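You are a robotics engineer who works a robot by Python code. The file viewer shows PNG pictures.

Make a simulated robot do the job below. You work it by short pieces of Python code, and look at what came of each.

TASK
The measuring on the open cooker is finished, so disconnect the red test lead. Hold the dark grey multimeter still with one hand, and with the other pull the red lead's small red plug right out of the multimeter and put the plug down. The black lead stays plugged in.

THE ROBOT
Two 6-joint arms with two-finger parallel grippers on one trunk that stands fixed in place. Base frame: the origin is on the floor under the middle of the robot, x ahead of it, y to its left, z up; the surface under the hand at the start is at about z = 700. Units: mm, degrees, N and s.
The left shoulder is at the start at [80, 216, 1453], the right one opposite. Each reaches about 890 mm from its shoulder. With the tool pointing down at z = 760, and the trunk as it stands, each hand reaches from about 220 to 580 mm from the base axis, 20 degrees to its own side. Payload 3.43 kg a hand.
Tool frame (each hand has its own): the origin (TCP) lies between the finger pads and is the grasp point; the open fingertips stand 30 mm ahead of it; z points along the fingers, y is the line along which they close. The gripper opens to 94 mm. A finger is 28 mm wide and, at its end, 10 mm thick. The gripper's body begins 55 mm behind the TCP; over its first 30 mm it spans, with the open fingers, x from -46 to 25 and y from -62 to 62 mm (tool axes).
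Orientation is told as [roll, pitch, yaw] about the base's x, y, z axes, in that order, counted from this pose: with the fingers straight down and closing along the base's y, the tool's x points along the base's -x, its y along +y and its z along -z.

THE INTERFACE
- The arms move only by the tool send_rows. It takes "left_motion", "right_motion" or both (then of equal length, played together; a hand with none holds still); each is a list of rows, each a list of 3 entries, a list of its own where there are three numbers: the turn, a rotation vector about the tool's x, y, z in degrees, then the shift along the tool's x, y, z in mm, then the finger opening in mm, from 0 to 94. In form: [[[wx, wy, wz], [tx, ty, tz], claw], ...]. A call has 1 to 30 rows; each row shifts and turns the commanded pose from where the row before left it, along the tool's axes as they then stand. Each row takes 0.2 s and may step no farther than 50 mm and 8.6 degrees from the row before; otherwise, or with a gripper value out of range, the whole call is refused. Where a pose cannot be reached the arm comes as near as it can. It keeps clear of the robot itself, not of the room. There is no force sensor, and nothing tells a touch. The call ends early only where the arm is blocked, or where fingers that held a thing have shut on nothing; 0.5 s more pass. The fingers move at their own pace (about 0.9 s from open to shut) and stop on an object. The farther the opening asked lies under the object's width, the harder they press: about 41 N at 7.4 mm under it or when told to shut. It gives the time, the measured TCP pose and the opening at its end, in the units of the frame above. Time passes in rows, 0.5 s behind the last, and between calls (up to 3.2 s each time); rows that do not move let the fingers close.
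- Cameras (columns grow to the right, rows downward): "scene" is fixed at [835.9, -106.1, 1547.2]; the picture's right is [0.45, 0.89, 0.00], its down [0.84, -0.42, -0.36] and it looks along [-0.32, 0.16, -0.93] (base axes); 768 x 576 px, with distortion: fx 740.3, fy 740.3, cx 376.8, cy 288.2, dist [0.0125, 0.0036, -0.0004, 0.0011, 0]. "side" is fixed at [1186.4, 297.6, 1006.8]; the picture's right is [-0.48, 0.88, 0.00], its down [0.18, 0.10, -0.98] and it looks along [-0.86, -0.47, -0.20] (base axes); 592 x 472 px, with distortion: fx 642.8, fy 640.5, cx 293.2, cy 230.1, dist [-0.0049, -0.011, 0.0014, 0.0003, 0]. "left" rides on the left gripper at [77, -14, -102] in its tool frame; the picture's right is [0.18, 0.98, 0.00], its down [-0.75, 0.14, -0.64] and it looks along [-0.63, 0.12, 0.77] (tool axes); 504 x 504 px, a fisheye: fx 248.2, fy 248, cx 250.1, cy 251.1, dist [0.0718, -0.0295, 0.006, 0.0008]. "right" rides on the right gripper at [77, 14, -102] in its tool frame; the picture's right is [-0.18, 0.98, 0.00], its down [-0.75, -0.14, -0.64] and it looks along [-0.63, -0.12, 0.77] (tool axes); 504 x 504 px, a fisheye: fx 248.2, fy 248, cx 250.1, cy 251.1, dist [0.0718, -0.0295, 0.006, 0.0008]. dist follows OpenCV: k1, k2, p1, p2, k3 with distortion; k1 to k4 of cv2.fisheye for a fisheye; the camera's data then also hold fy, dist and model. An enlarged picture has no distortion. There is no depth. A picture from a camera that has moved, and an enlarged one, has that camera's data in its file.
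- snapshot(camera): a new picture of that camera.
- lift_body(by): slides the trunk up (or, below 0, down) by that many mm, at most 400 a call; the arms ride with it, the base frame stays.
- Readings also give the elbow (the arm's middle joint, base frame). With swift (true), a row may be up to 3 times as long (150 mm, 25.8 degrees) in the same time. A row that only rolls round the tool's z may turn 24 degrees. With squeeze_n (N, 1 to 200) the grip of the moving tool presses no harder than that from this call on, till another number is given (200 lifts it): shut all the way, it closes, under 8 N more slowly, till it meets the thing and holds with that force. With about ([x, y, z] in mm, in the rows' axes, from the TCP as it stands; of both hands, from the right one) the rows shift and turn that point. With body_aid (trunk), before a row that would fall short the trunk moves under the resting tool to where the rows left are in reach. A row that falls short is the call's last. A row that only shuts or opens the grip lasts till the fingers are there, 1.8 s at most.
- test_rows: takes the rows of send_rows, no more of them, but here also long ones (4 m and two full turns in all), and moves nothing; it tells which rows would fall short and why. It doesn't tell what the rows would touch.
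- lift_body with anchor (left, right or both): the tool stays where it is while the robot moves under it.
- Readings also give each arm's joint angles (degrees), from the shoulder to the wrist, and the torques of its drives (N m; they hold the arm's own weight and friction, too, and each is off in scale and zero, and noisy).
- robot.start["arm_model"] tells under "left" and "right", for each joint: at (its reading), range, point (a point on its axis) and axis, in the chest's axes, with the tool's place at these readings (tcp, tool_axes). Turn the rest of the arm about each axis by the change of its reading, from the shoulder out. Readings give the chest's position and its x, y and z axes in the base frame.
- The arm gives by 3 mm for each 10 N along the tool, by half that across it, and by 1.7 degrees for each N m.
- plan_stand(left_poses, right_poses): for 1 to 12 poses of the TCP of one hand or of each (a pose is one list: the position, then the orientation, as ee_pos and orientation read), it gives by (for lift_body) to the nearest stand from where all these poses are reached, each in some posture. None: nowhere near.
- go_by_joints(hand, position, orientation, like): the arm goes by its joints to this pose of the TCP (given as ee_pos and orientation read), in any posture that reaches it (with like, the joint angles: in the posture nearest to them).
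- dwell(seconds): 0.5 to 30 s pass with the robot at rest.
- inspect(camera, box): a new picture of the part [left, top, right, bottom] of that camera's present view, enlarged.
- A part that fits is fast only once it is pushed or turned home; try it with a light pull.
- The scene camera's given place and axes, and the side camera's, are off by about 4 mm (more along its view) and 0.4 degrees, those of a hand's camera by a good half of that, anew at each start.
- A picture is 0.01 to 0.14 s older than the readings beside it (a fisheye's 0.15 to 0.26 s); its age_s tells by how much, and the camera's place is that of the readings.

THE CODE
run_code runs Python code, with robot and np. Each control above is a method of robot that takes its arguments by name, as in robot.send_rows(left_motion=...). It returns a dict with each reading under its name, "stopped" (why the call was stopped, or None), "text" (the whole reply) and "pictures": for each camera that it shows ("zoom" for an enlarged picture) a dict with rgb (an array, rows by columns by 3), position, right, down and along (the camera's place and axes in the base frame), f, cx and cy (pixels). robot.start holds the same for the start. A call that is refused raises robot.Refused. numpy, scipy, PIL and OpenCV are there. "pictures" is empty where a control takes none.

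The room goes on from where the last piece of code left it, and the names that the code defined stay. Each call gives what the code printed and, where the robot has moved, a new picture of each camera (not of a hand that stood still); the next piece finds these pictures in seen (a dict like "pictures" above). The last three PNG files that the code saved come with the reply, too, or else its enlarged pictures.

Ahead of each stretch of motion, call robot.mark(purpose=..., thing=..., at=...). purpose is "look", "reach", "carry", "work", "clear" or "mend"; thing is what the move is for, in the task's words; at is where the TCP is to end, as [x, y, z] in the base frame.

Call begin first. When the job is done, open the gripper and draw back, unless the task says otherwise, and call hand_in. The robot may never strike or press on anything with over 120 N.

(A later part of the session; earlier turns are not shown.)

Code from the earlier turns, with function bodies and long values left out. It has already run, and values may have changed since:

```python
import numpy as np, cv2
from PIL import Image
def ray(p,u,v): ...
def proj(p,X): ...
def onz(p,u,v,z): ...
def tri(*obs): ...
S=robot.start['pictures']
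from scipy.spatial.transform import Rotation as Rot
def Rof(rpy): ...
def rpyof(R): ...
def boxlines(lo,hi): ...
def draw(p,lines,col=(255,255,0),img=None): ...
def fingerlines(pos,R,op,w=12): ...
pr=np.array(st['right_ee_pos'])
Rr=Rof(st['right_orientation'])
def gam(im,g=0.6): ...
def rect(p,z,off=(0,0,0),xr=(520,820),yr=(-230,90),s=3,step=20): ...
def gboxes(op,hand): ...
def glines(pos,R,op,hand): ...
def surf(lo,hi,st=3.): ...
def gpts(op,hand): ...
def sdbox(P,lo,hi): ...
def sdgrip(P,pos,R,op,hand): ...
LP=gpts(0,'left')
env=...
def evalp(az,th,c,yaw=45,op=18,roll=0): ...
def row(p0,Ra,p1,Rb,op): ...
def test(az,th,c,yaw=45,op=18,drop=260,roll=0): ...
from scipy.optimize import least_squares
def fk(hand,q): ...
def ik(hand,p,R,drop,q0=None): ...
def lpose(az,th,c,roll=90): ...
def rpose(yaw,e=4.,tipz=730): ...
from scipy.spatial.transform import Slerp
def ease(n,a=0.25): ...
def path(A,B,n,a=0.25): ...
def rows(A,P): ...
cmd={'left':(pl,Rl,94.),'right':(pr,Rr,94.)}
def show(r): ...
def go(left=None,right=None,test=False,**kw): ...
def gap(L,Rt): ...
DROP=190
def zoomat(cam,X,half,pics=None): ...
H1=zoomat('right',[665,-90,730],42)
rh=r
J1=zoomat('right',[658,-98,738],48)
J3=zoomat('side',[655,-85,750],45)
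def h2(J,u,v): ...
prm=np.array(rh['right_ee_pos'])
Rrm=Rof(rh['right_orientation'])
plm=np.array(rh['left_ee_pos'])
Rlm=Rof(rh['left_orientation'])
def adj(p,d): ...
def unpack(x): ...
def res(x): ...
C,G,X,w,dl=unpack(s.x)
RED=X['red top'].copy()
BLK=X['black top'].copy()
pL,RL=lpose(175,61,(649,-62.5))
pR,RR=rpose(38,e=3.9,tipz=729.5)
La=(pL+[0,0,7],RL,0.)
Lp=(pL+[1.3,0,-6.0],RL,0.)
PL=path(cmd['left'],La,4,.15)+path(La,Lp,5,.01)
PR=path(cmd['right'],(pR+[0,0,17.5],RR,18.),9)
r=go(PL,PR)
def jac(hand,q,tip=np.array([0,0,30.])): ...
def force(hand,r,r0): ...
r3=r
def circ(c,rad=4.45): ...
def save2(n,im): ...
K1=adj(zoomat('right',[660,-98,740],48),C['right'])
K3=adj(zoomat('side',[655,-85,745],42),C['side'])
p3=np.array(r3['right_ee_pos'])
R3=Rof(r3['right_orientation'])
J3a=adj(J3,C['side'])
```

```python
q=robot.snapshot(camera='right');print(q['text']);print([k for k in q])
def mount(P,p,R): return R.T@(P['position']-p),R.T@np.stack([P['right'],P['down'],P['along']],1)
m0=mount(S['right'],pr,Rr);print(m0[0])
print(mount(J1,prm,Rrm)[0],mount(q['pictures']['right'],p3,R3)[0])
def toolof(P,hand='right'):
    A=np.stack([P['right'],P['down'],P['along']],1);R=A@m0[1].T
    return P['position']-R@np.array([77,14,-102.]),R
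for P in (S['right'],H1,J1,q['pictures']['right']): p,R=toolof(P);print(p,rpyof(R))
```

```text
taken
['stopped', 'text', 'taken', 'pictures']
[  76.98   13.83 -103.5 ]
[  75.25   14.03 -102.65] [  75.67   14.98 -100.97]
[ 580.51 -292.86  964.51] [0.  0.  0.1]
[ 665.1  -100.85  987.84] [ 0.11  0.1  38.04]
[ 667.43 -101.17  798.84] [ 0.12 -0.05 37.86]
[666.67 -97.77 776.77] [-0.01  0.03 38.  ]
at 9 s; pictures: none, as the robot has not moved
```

```python
def toolcam(P):
    q=dict(P);q['position']=np.array([77,14,-102.]);q['right'],q['down'],q['along']=m0[1].T;return q
def sidecam(P,p,R):
    q=dict(P);q['position']=R.T@(P['position']-p)
    for k in('right','down','along'): q[k]=R.T@P[k]
    return q
def pin(P,pts):
    f=lambda d:np.concatenate([proj(adj(P,np.r_[d,0,0,0,0]),t)[0]-(np.array(uv)-.5)/2 for t,uv in pts])
    s=least_squares(f,[0,0.]);print(' shift',s.x,'res',s.fun);return adj(P,np.r_[s.x,0,0,0,0])
for w_ in (12.,12.5):
    hh=9.05+.75
    a=pin(toolcam(K1),[([w_,-hh,30],(265,480)),([w_,hh,30],(589,419))])
    b=pin(sidecam(K3,p3,R3),[([-w_,-hh,30],(310,524)),([-w_,hh,30],(522,509))])
    for n,u,v in(('red',(401,492),(385,471)),('blk',(508,310),(470,427)),('10A',(313,535),(298,687))): print(w_,n,tri(h2(a,*u),h2(b,*v)))
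    a=pin(toolcam(J1),[([w_,-hh,30],(220,662)),([w_,hh,30],(533,601))])
    b=pin(sidecam(J3a,prm,Rrm),[([-w_,-hh,30],(293,358)),([-w_,hh,30],(494,346))])
    print('before',tri(h2(a,413,566),h2(b,410,522)))
print('commanded step',Rrm.T@(cmd['right'][0]-prm))
```

```text
shift [-0.22  2.64] res [-0.7  -0.83  0.68  0.81]
 shift [-1.05 -1.9 ] res [ 0.51 -0.39 -0.51  0.39]
12.0 red (array([ 8. , -2.5, 33.3]), [0.1, 0.1])
12.0 blk (array([18.1,  6. , 33.3]), [0.1, 0.1])
12.0 10A (array([ -2.5, -11.3,  50.5]), [0.3, 0.3])
 shift [-0.22  2.61] res [-0.57 -1.34  0.56  1.32]
 shift [-0.18 -0.15] res [ 0.76 -0.06 -0.77  0.06]
before (array([ 4.7,  1.1, 54.8]), [0.0, 0.0])
 shift [-0.32  2.18] res [-0.88 -0.8   0.86  0.78]
 shift [-1.04 -1.71] res [ 0.47 -0.39 -0.47  0.39]
12.5 red (array([ 8.4, -2.5, 33.6]), [0.1, 0.1])
12.5 blk (array([18.5,  6. , 33.6]), [0.1, 0.1])
12.5 10A (array([ -2.1, -11.3,  50.9]), [0.3, 0.3])
 shift [-0.32  2.16] res [-0.74 -1.31  0.73  1.29]
 shift [-0.17  0.02] res [ 0.73 -0.06 -0.73  0.06]
before (array([ 5.1,  1.1, 55.2]), [0.0, 0.0])
commanded step [-2.97  1.53 21.11]
at 9 s; pictures: none, as the robot has not moved
```

```python
def rel(h,t,op=None,base=False,A=None):
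    p,R,o=A or cmd[h];return (p+(np.array(t,float) if base else R@np.array(t,float)),R,o if op is None else op)
PL=path(cmd['left'],rel('left',[.9,0,-4],base=True),2);PL+=[PL[-1]]*3
PR=[rel('right',t) for t in([-.1,-1.8,1.5],[-.1,-2.6,5],[-.1,-2.6,10],[-.1,-2.6,14.5],[-.1,-2.6,17])]
robot.mark(purpose='reach',thing='red plug',at=PR[-1][0].tolist())
r4=go(PL,PR);print('left force',force('left',r4,rh),force('left',r4,r3))
K1=adj(zoomat('right',[660,-98,736],48),C['right']);K3=adj(zoomat('side',[655,-85,745],42),C['side'])
save2('a',gam(K1['rgb'],.55));save2('b',gam(K3['rgb'],.65))
```

```text
stopped None
left_ee_pos [629.6, -61.1, 747.6]
left_orientation [62.0, -0.1, -94.7]
left_opening 0.0
left_joint torques [-0.46, 9.21, 0.24, 0.62, 2.0, -0.09, 0.04]
right_ee_pos [668.4, -101.8, 760.0]
right_orientation [0.0, -0.1, 38.2]
right_opening 18.1
right_joint torques [0.04, 21.36, -0.45, 5.83, -0.16, -0.02, -0.11]
chest position [-1.6, 1.3, 1263.0]
left force [ -4.14  -1.   -12.72] [ 2.61 -1.48 -6.1 ]
at 11 s; pictures: scene, right, side, a.png, b.png
```

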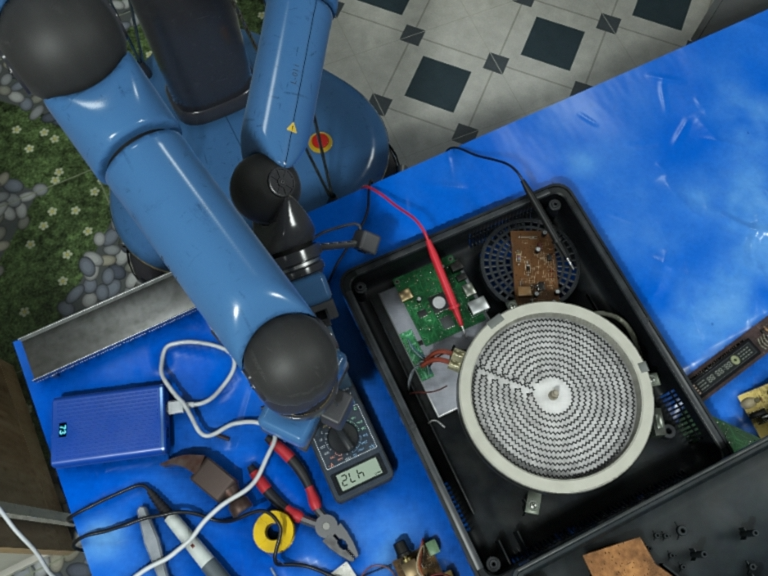

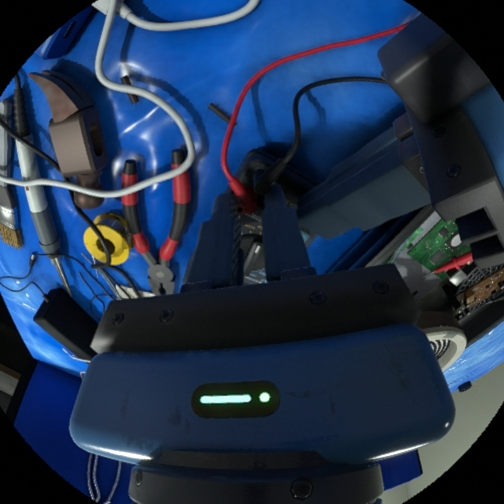

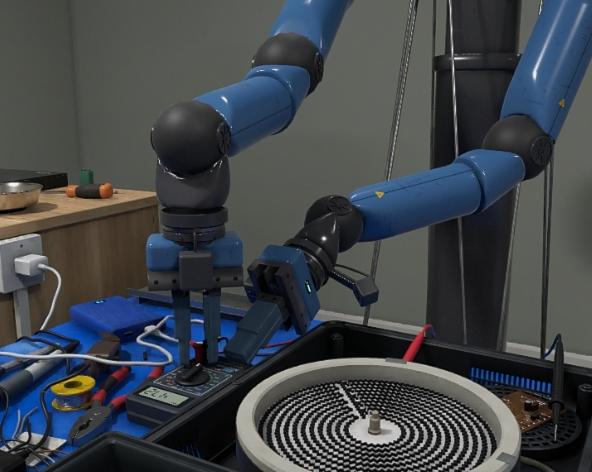

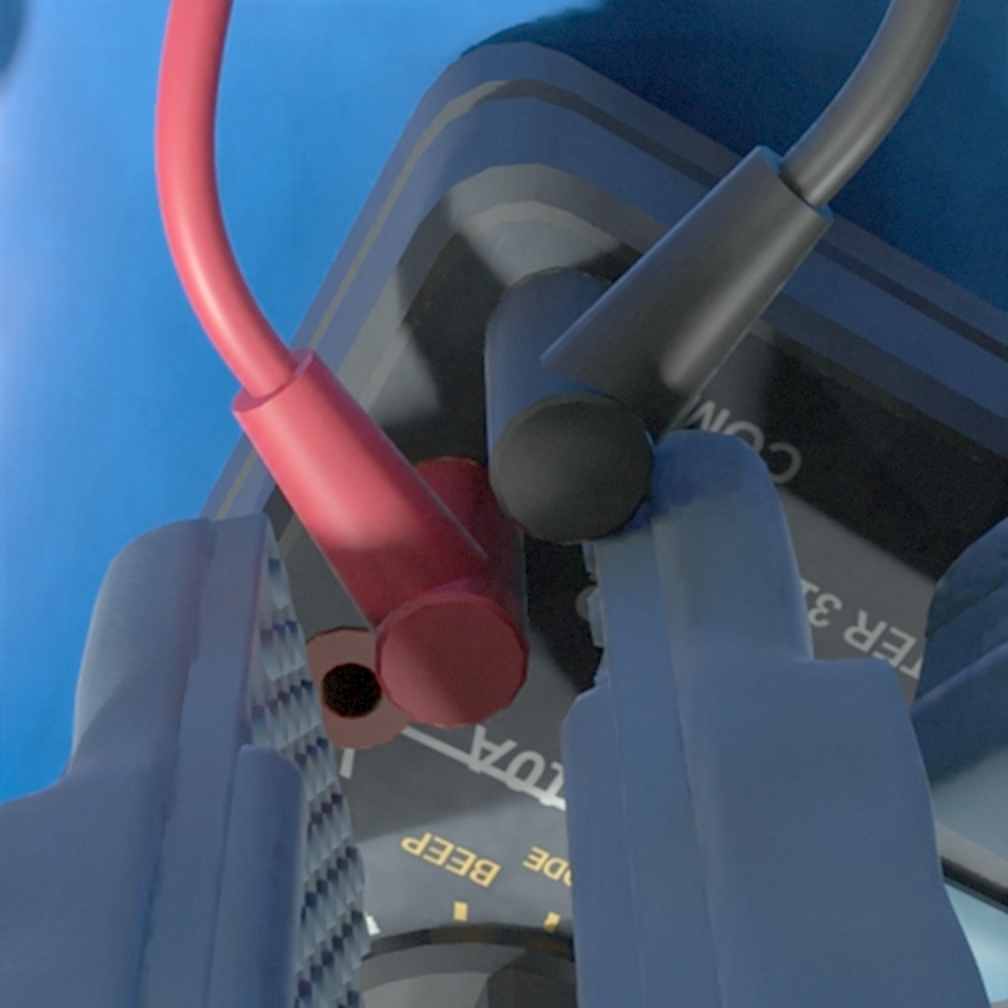

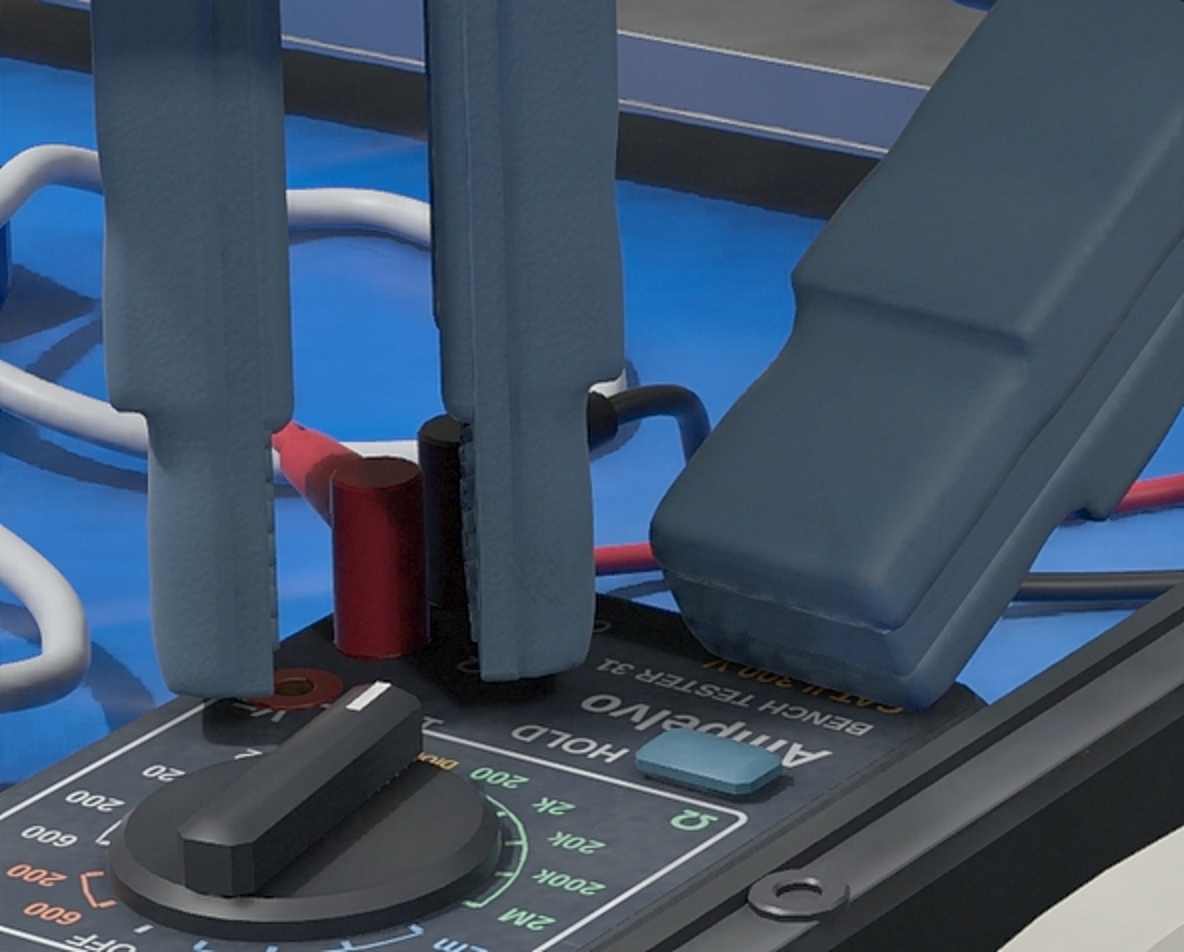

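```python
p4=np.array(r4['right_ee_pos']);R4=Rof(r4['right_orientation']);w_=12.25
a=pin(toolcam(K1),[([w_,-hh,30],(264,512))])
b=pin(sidecam(K3,p4,R4),[([-w_,-hh,30],(273,697)),([-w_,hh,30],(483,680))])
Yr=tri(h2(a,452,660),h2(b,378,472))[0];Yb=tri(h2(a,572,467),h2(b,462,428))[0];print(Yr,Yb)
if 7<Yr[0]<9.6 and abs(Yr[1])<1.3 and Yb[0]>17.3:
    robot.mark(purpose='reach',thing='red plug',at=cmd['right'][0].tolist())
    r5=go(right=[rel('right',[0,0,0],op=0.)])
    K1=adj(zoomat('right',[660,-98,736],48,r5['pictures'] or None),C['right']);K3=adj(zoomat('side',[655,-85,745],42),C['side'])
    save2('a',gam(K1['rgb'],.55));save2('b',gam(K3['rgb'],.65))
```

```text
shift [-0.22  2.34] res [ 0. -0.]
 shift [-0.26 -1.04] res [ 0.17 -0.68 -0.18  0.68]
[ 8.   0.8 16.4] [18.2  9.3 16.4]
stopped None
left_ee_pos [629.6, -61.3, 747.6]
left_orientation [62.0, -0.1, -94.8]
left_opening 0.0
left_joint torques [-0.16, 8.48, 0.36, 0.45, 2.22, -0.13, 0.06]
right_ee_pos [668.2, -101.9, 760.3]
right_orientation [-0.1, -0.3, 38.6]
right_opening 8.8
right_joint torques [-0.07, 21.32, -0.74, 5.65, 0.02, -0.16, 0.15]
chest position [-1.5, 1.2, 1263.0]
at 12 s; pictures: scene, right, side, a.png, b.png
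```

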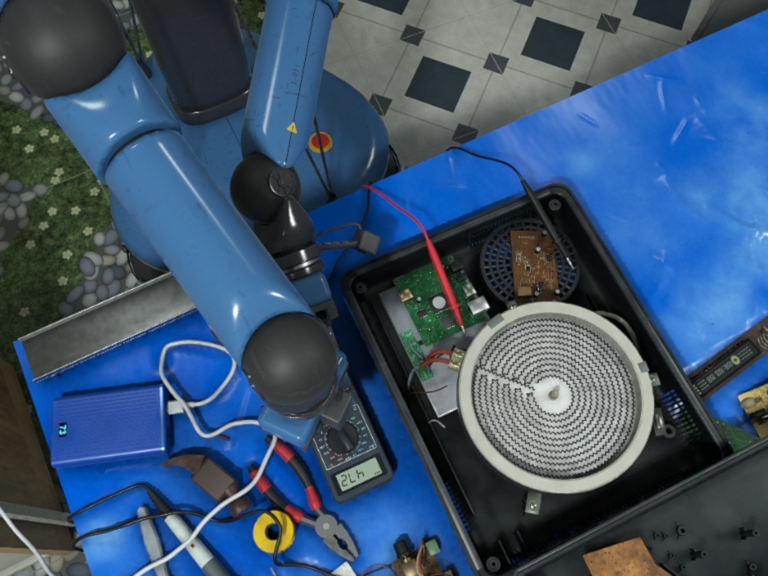

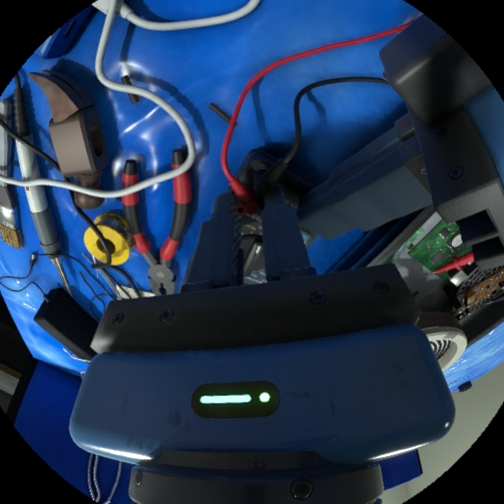

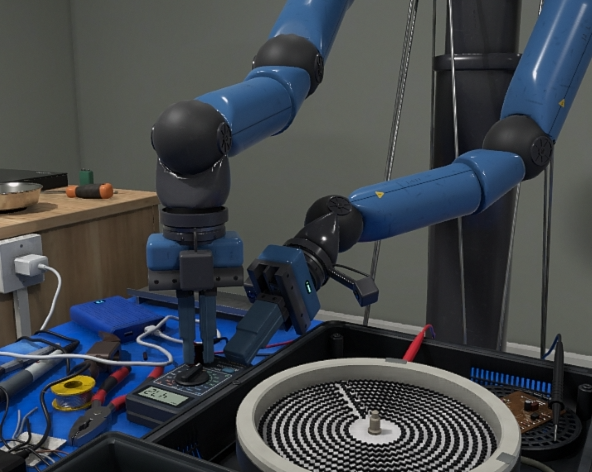

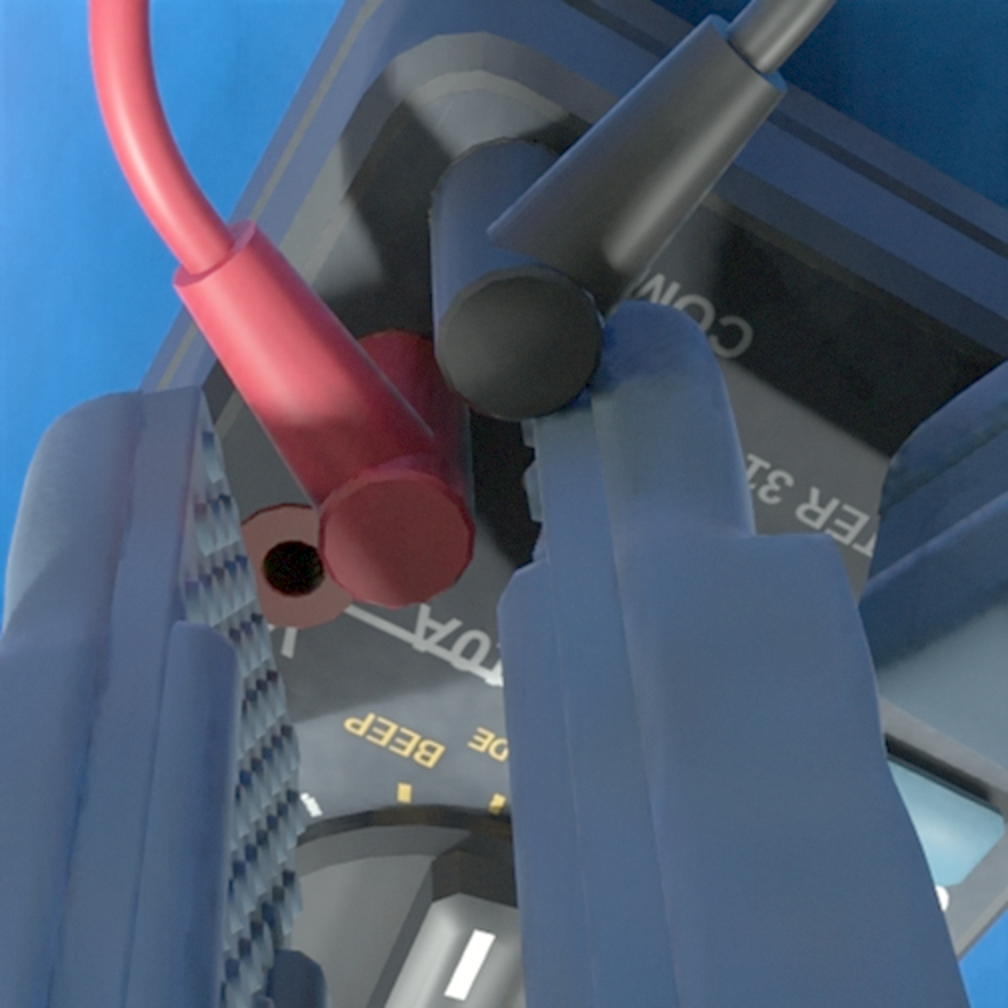

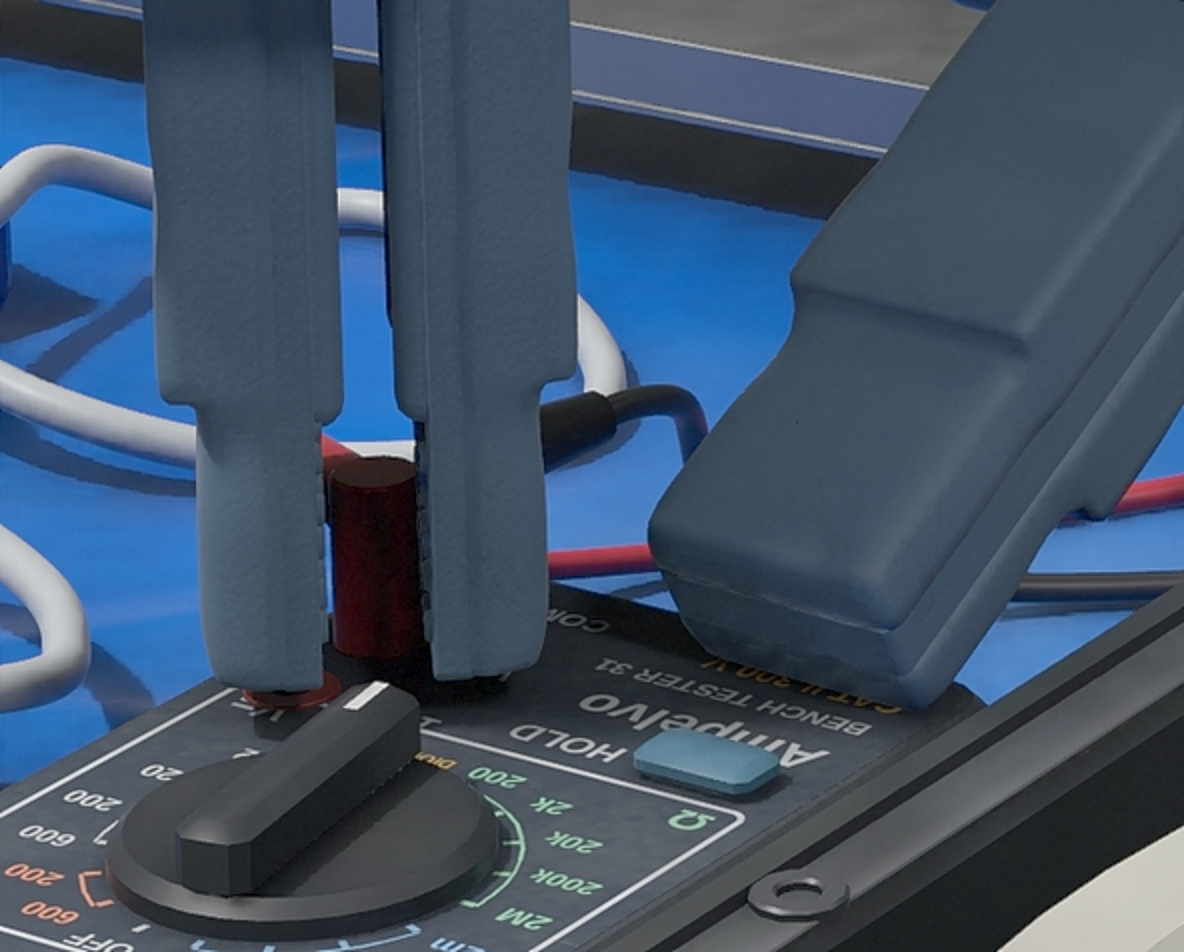

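```python
r5=robot.dwell(seconds=0.5);show(r5)
def look():
    global K1,K3
    K1=robot.inspect(camera='right',box=[200,140,305,245])['pictures']['zoom'];K3=adj(zoomat('side',[655,-85,745],42),C['side'])
    save2('a',gam(K1['rgb'],.55));save2('b',gam(K3['rgb'],.65))
look()
```

```text
stopped None
left_ee_pos [629.7, -61.3, 747.6]
left_orientation [62.2, 0.0, -94.9]
left_opening 0.0
left_joint torques [-0.52, 8.59, 0.38, 0.32, 2.06, -0.2, 0.07]
right_ee_pos [668.2, -101.9, 760.3]
right_orientation [-0.1, -0.2, 38.8]
right_opening 8.7
right_joint torques [-0.35, 20.93, -0.46, 5.9, -0.06, -0.19, 0.19]
chest position [-1.5, 1.2, 1263.0]
at 12 s; pictures: scene, side, a.png, b.png
```

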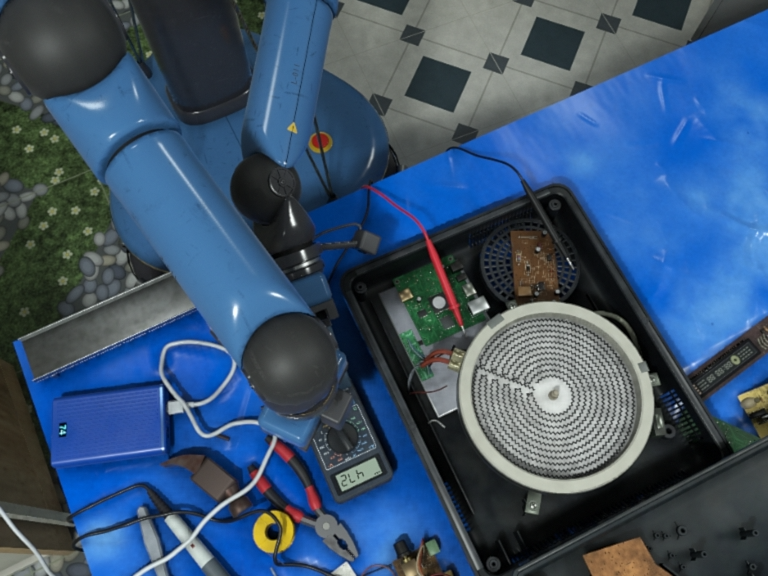

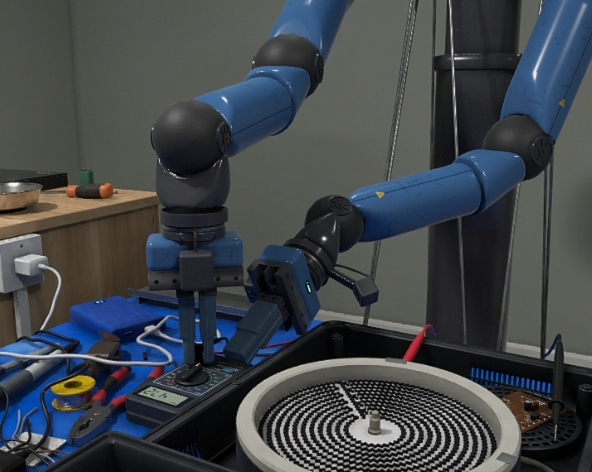

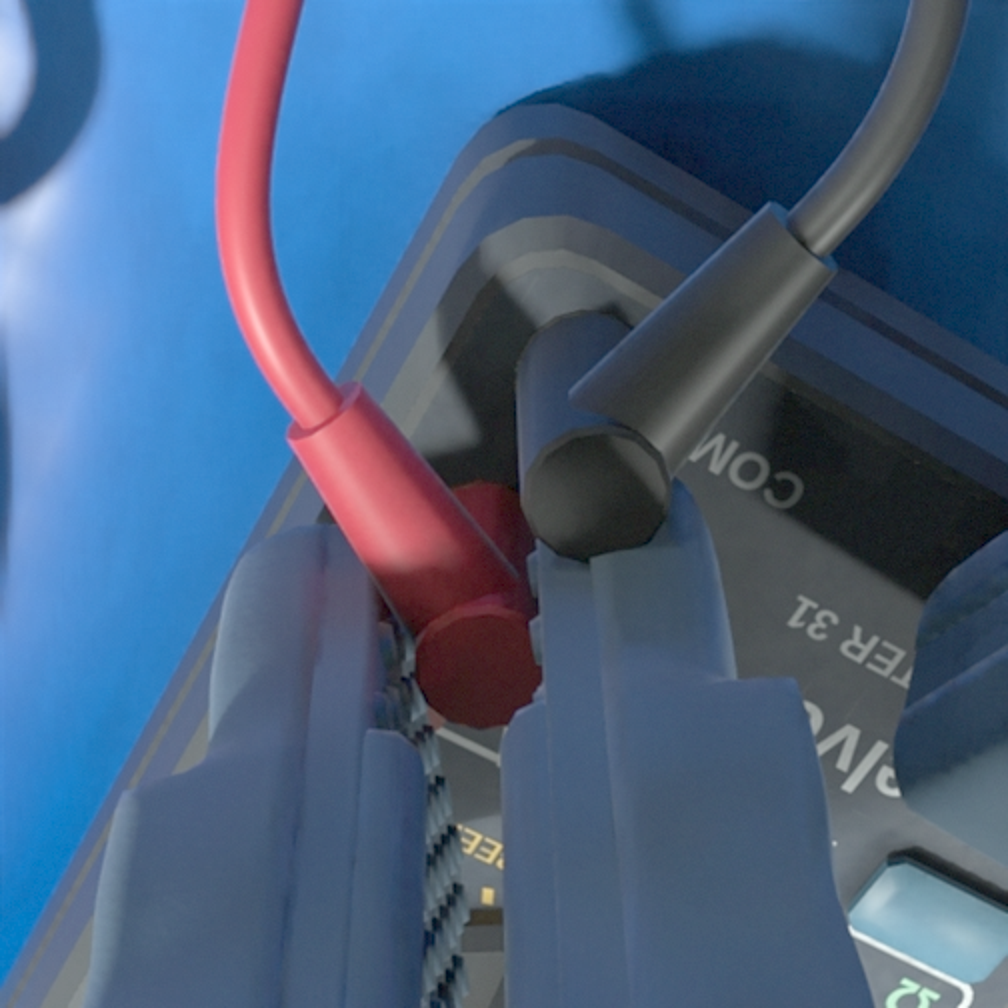

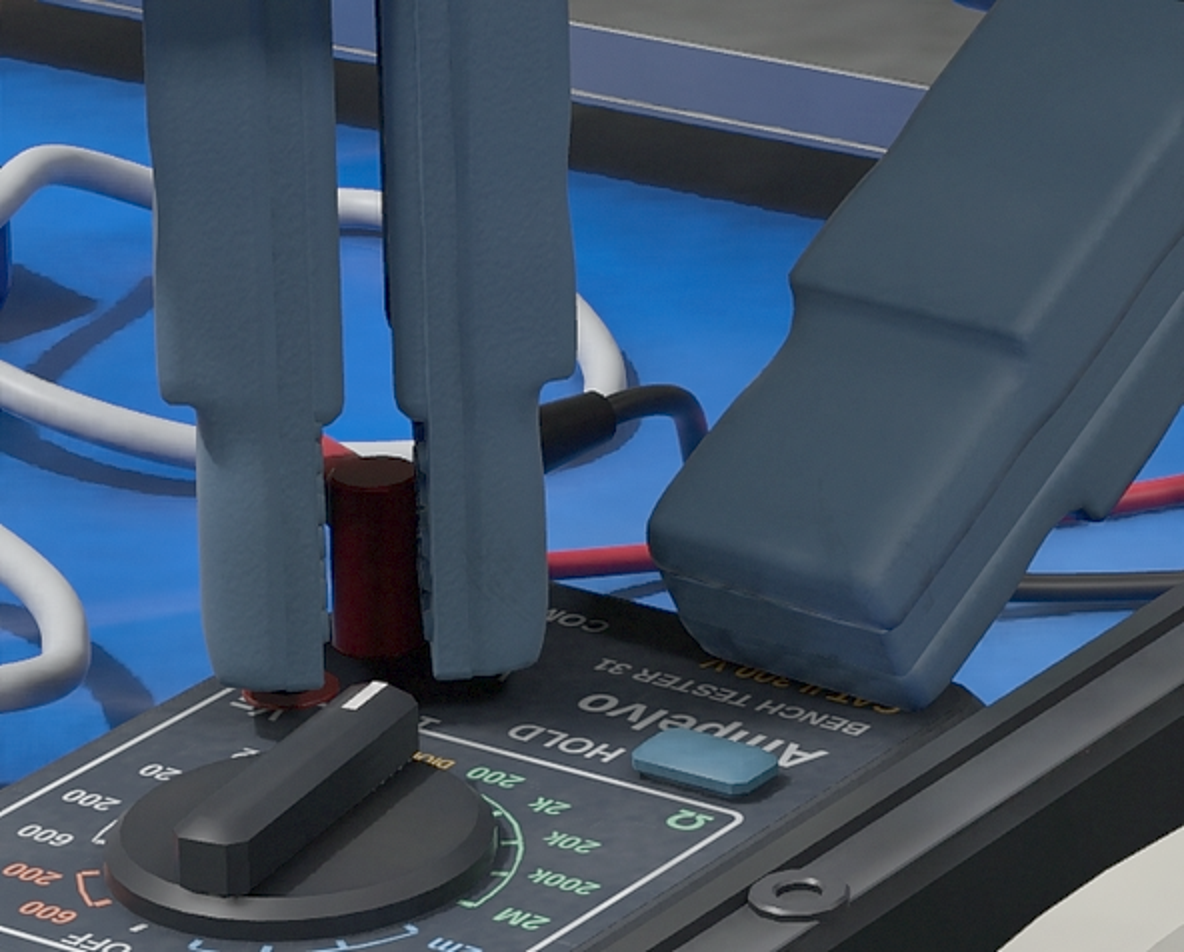

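```python
dz=np.cumsum([.5,1.5,2,2.5,2.5,2.5,2.5])
PR=[rel('right',[0,0,z],base=True) for z in dz]
PL=path(cmd['left'],rel('left',[.6,.4,-5],base=True),2);PL+=[PL[-1]]*(len(PR)-2)
robot.mark(purpose='work',thing='red plug (pull it out of the multimeter)',at=rel('right',[0,0,40],base=True)[0].tolist())
r6=go(PL,PR);print('left force',force('left',r6,rh),'right',force('right',r6,r3));look()
```

```text
stopped None
left_ee_pos [629.6, -62.9, 748.5]
left_orientation [62.7, 0.0, -95.1]
left_opening 0.0
left_joint torques [0.09, 3.69, 0.4, -2.65, 3.03, -0.57, 0.06]
right_ee_pos [666.8, -101.9, 774.3]
right_orientation [-0.2, -0.2, 38.3]
right_opening 7.8
right_joint torques [-1.08, 21.83, -0.58, 6.47, -0.06, 0.09, -0.02]
chest position [-3.3, 1.1, 1262.8]
left force [ -6.52   0.84 -18.6 ] right [ 0.03  1.3  -0.01]
at 14 s; pictures: scene, right, side, a.png, b.png
```

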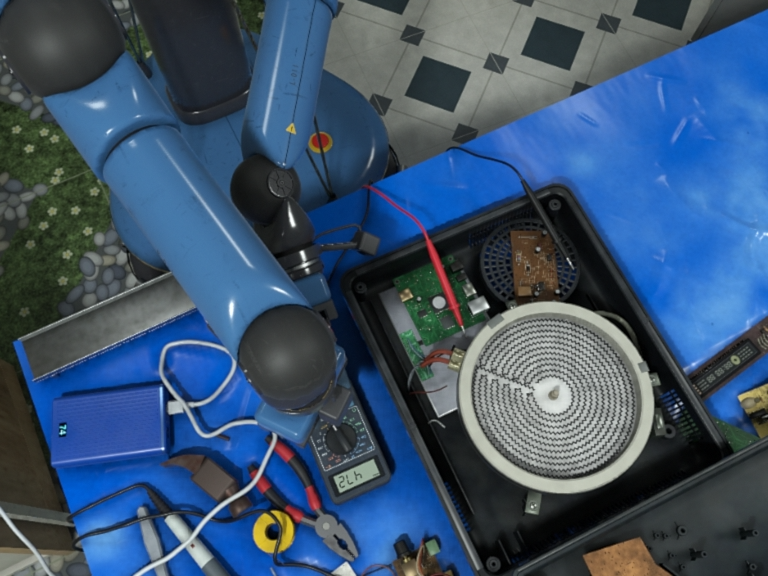

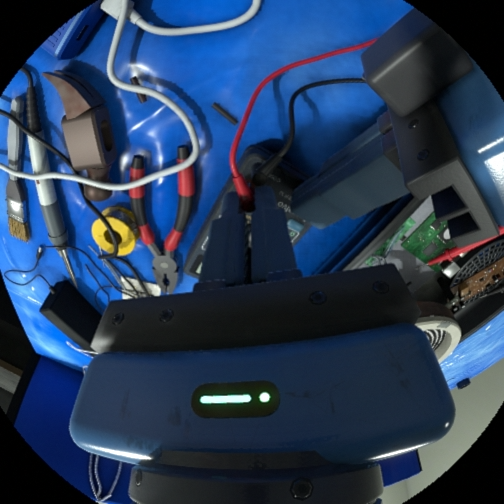

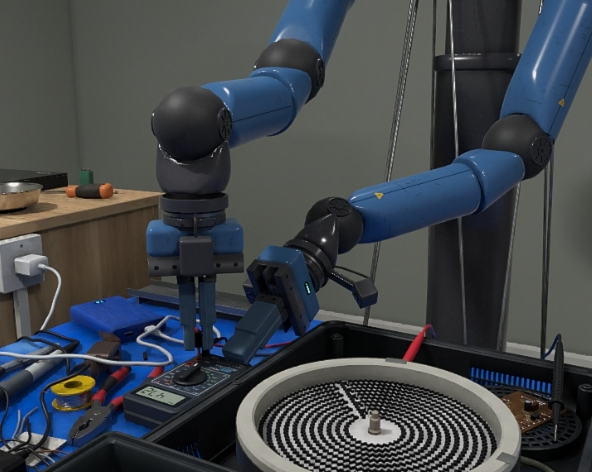

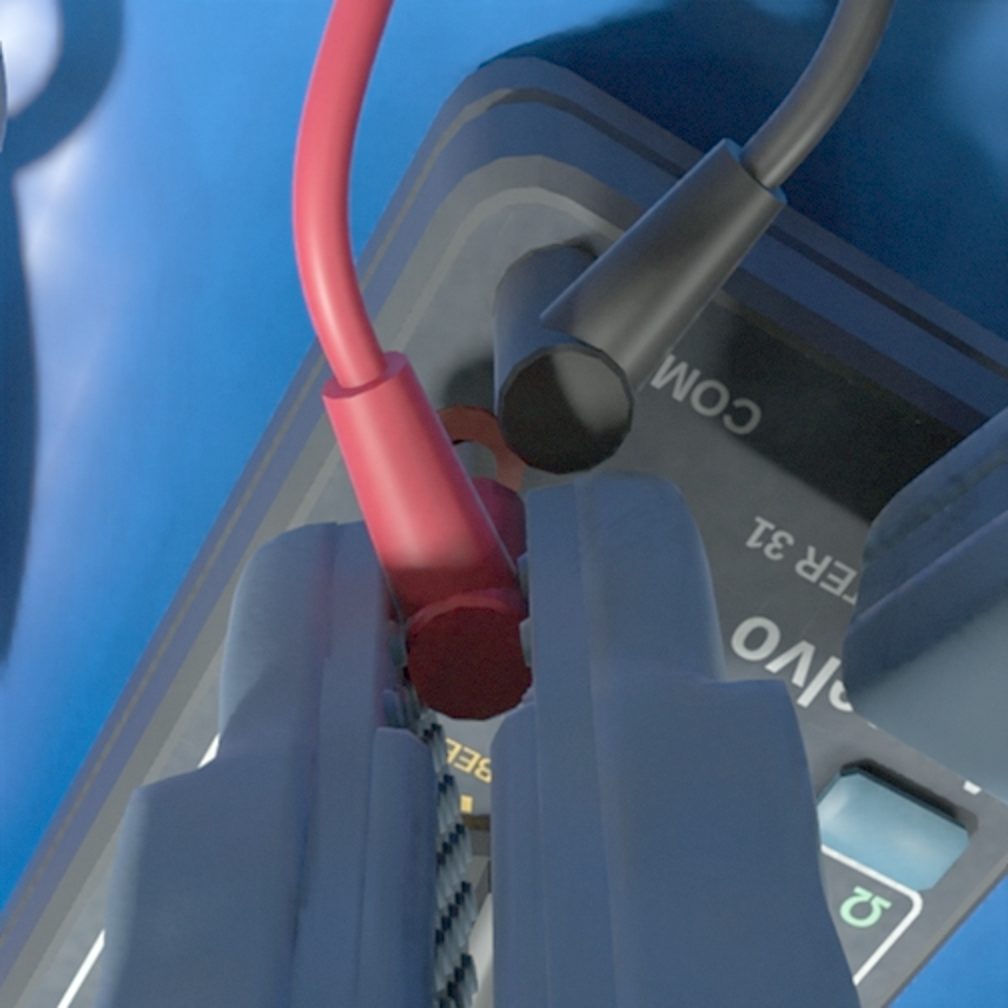

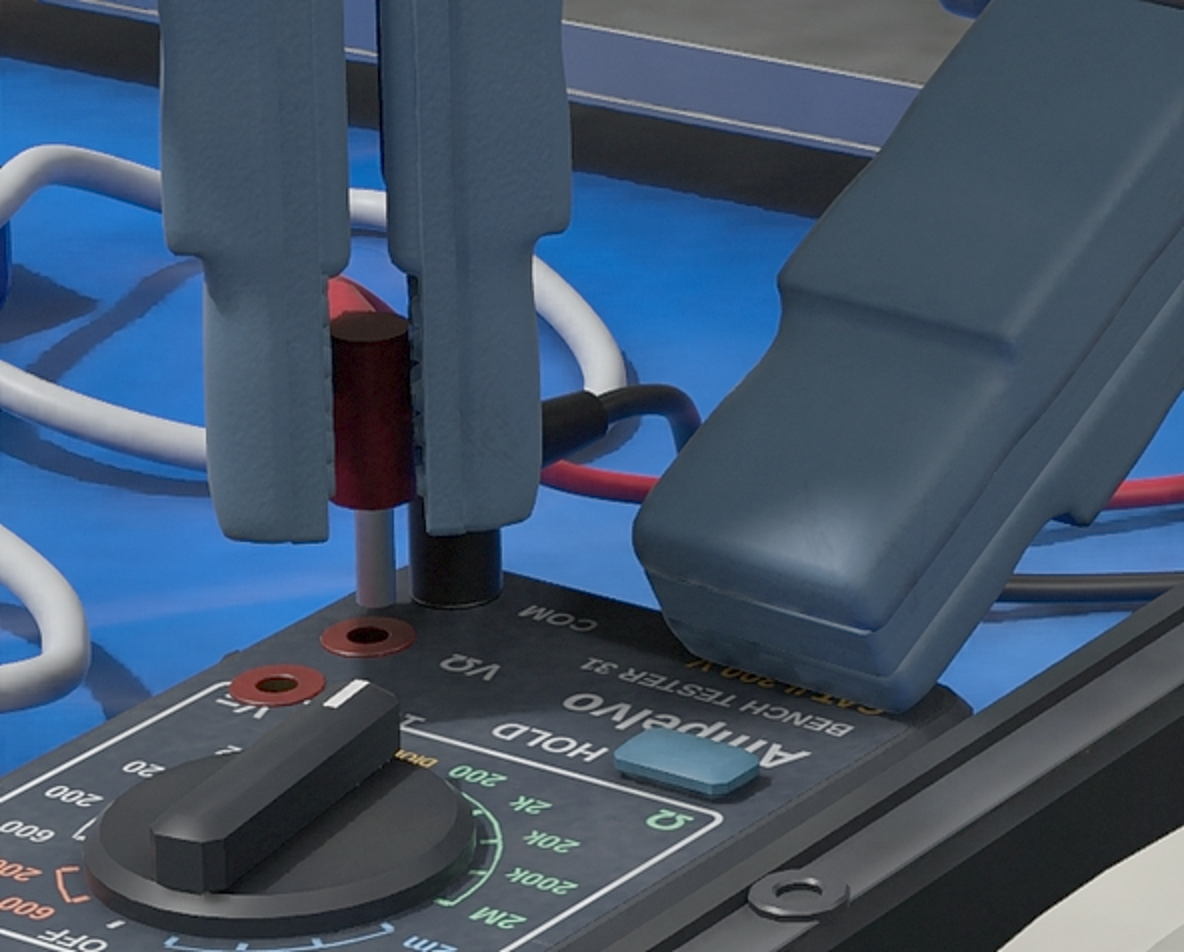

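```python
from scipy.interpolate import PchipInterpolator
def spline(K,ts,op):
    f=PchipInterpolator(ts,[k[0] for k in K]);Ra=K[0][1]
    g=PchipInterpolator(ts,[Rot.from_matrix(Ra.T@k[1]).as_rotvec() for k in K])
    return [(f(t),Ra@Rot.from_rotvec(g(t)).as_matrix(),op) for t in range(1,ts[-1]+1)]
PIN=np.array([8.4,0,43.8])
Rp=Rof([0,-32,-8]);pp=np.array([612,-139,702.0])-Rp@PIN
PR1=path(cmd['right'],rel('right',[0,0,22],base=True),3)
A=PR1[-1];L0=cmd['left']
def mid(s): return Slerp([0,1],Rot.from_matrix([A[1],Rp]))(s).as_matrix()
KR=[A,rel('right',[0,-2,1],base=True,A=A),(np.array([650,-130,753])-mid(.15)@PIN,mid(.15)),(np.array([622,-140,737])-mid(.75)@PIN,mid(.75)),(pp+[0,0,13],Rp),(pp+[0,0,4],Rp)]
PR=spline(KR,[0,2,6,11,14,16],0.)
KL=[L0,rel('left',[-2.5,0,16],base=True),rel('left',[-8,14,55],base=True),rel('left',[-30,110,140],base=True),rel('left',[-45,165,175],base=True),rel('left',[-45,165,175],base=True)]
PL=spline(KL,[0,2,4,8,12,16],0.)
print(pp,[gap(a,b) for a,b in zip(PL,PR)],max(np.linalg.norm(r[0]) for r in rows(A,PR)))
LPa=np.vstack(list(LP.values()));RPa=np.vstack(list(gpts(8,'right').values())+[PIN[None]])
print([round(sdbox(LPa@R.T+p,*env['cooker']).min()) for p,R,_ in PL])
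print('meter',[round(sdbox(RPa@R.T+p,[638,-118,700],[765,-46,726]).min()) for p,R,_ in PR])
print('black',[round(sdbox(RPa@R.T+p,[595,-112,700],[652,-98,743]).min()) for p,R,_ in PR])
print(ik('right',pp,Rp,DROP),ik('left',*PL[-1][:2],DROP))
print(go([L0]*3+PL,PR1+PR,test=True))
```

```text
[ 596.07 -136.76  743.6 ] [33.1, 29.6, 22.6, 25.2, 41.3, 59.3, 87.2, 110.0, 128.5, 145.4, 155.5, 157.0, 151.9, 149.3, 149.2, 149.1] 7.82428317337731
[3, 12, 11, 22, 38, 62, 84, 101, 113, 124, 133, 136, 136, 136, 136, 136]
meter [27, 27, 27, 27, 28, 30, 30, 29, 28, 28, 29, 28, 24, 20, 18, 17]
black [14, 15, 14, 14, 17, 21, 23, 22, 19, 17, 15, 13, 11, 9, 5, 4]
(array([-13. ,   9.9,   0. ,  87.8, -11.9, -67.9,  22.6]), 0.0, array([[ 177., -194.,  912.],
       [ 489., -122.,  917.]])) (array([-16.2,   0.3,   0. , 116.2, -11.8, -56.5, -78. ]), 0.0, array([[ 118.,  204.,  900.],
       [ 407.,  120., 1008.]]))
every row is in reach
at 14 s; pictures: scene, side
```

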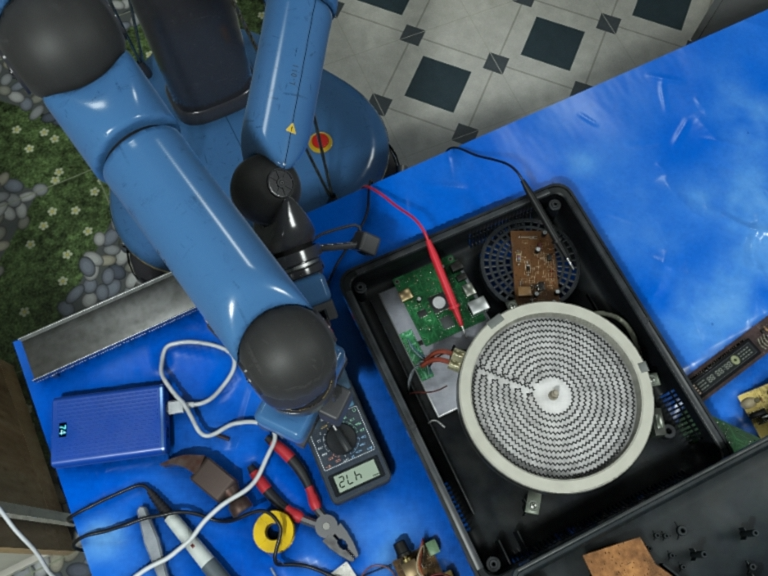

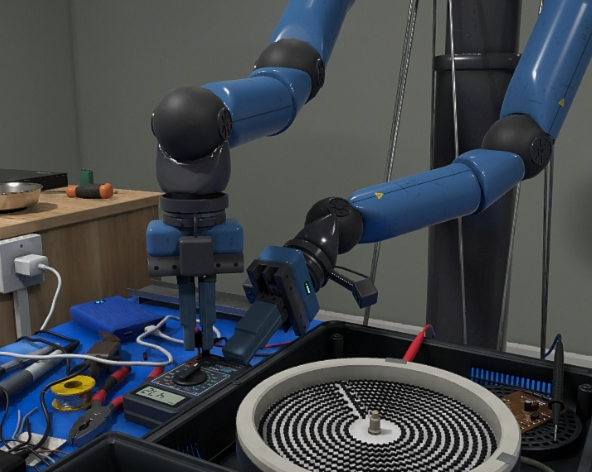

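```python
pp=np.array([611,-142,701.8])-Rp@PIN
KR=[A,rel('right',[0,-2,1],base=True,A=A),(np.array([650,-131,753])-mid(.15)@PIN,mid(.15)),(np.array([622,-142,737])-mid(.75)@PIN,mid(.75)),(pp+[0,0,12],Rp),(pp,Rp)]
PR=spline(KR,[0,2,6,11,14,18],0.);PL=PL+[PL[-1]]*2
robot.mark(purpose='carry',thing='red plug',at=pp.tolist())
r7=go([L0]*3+PL,PR1+PR);print(pp)
K1=robot.inspect(camera='right',box=[150,60,350,260])['pictures']['zoom'];K3=adj(zoomat('side',[610,-135,720],42),C['side'])
save2('a',gam(K1['rgb'],.6));save2('b',gam(K3['rgb'],.65))
```

```text
stopped None
left_ee_pos [586.2, 103.8, 909.8]
left_orientation [60.9, 0.0, -94.9]
left_opening 0.0
left_joint torques [0.7, 13.19, 0.37, 6.96, -0.14, 0.86, -0.01]
right_ee_pos [594.4, -141.3, 745.0]
right_orientation [-0.1, -32.3, -7.6]
right_opening 7.8
right_joint torques [-0.91, 12.46, -0.55, 7.02, -0.31, 0.58, -0.03]
chest position [-0.3, 0.3, 1263.7]
[ 595.07 -139.76  743.4 ]
at 20 s; pictures: scene, right, left, side, a.png, b.png
```

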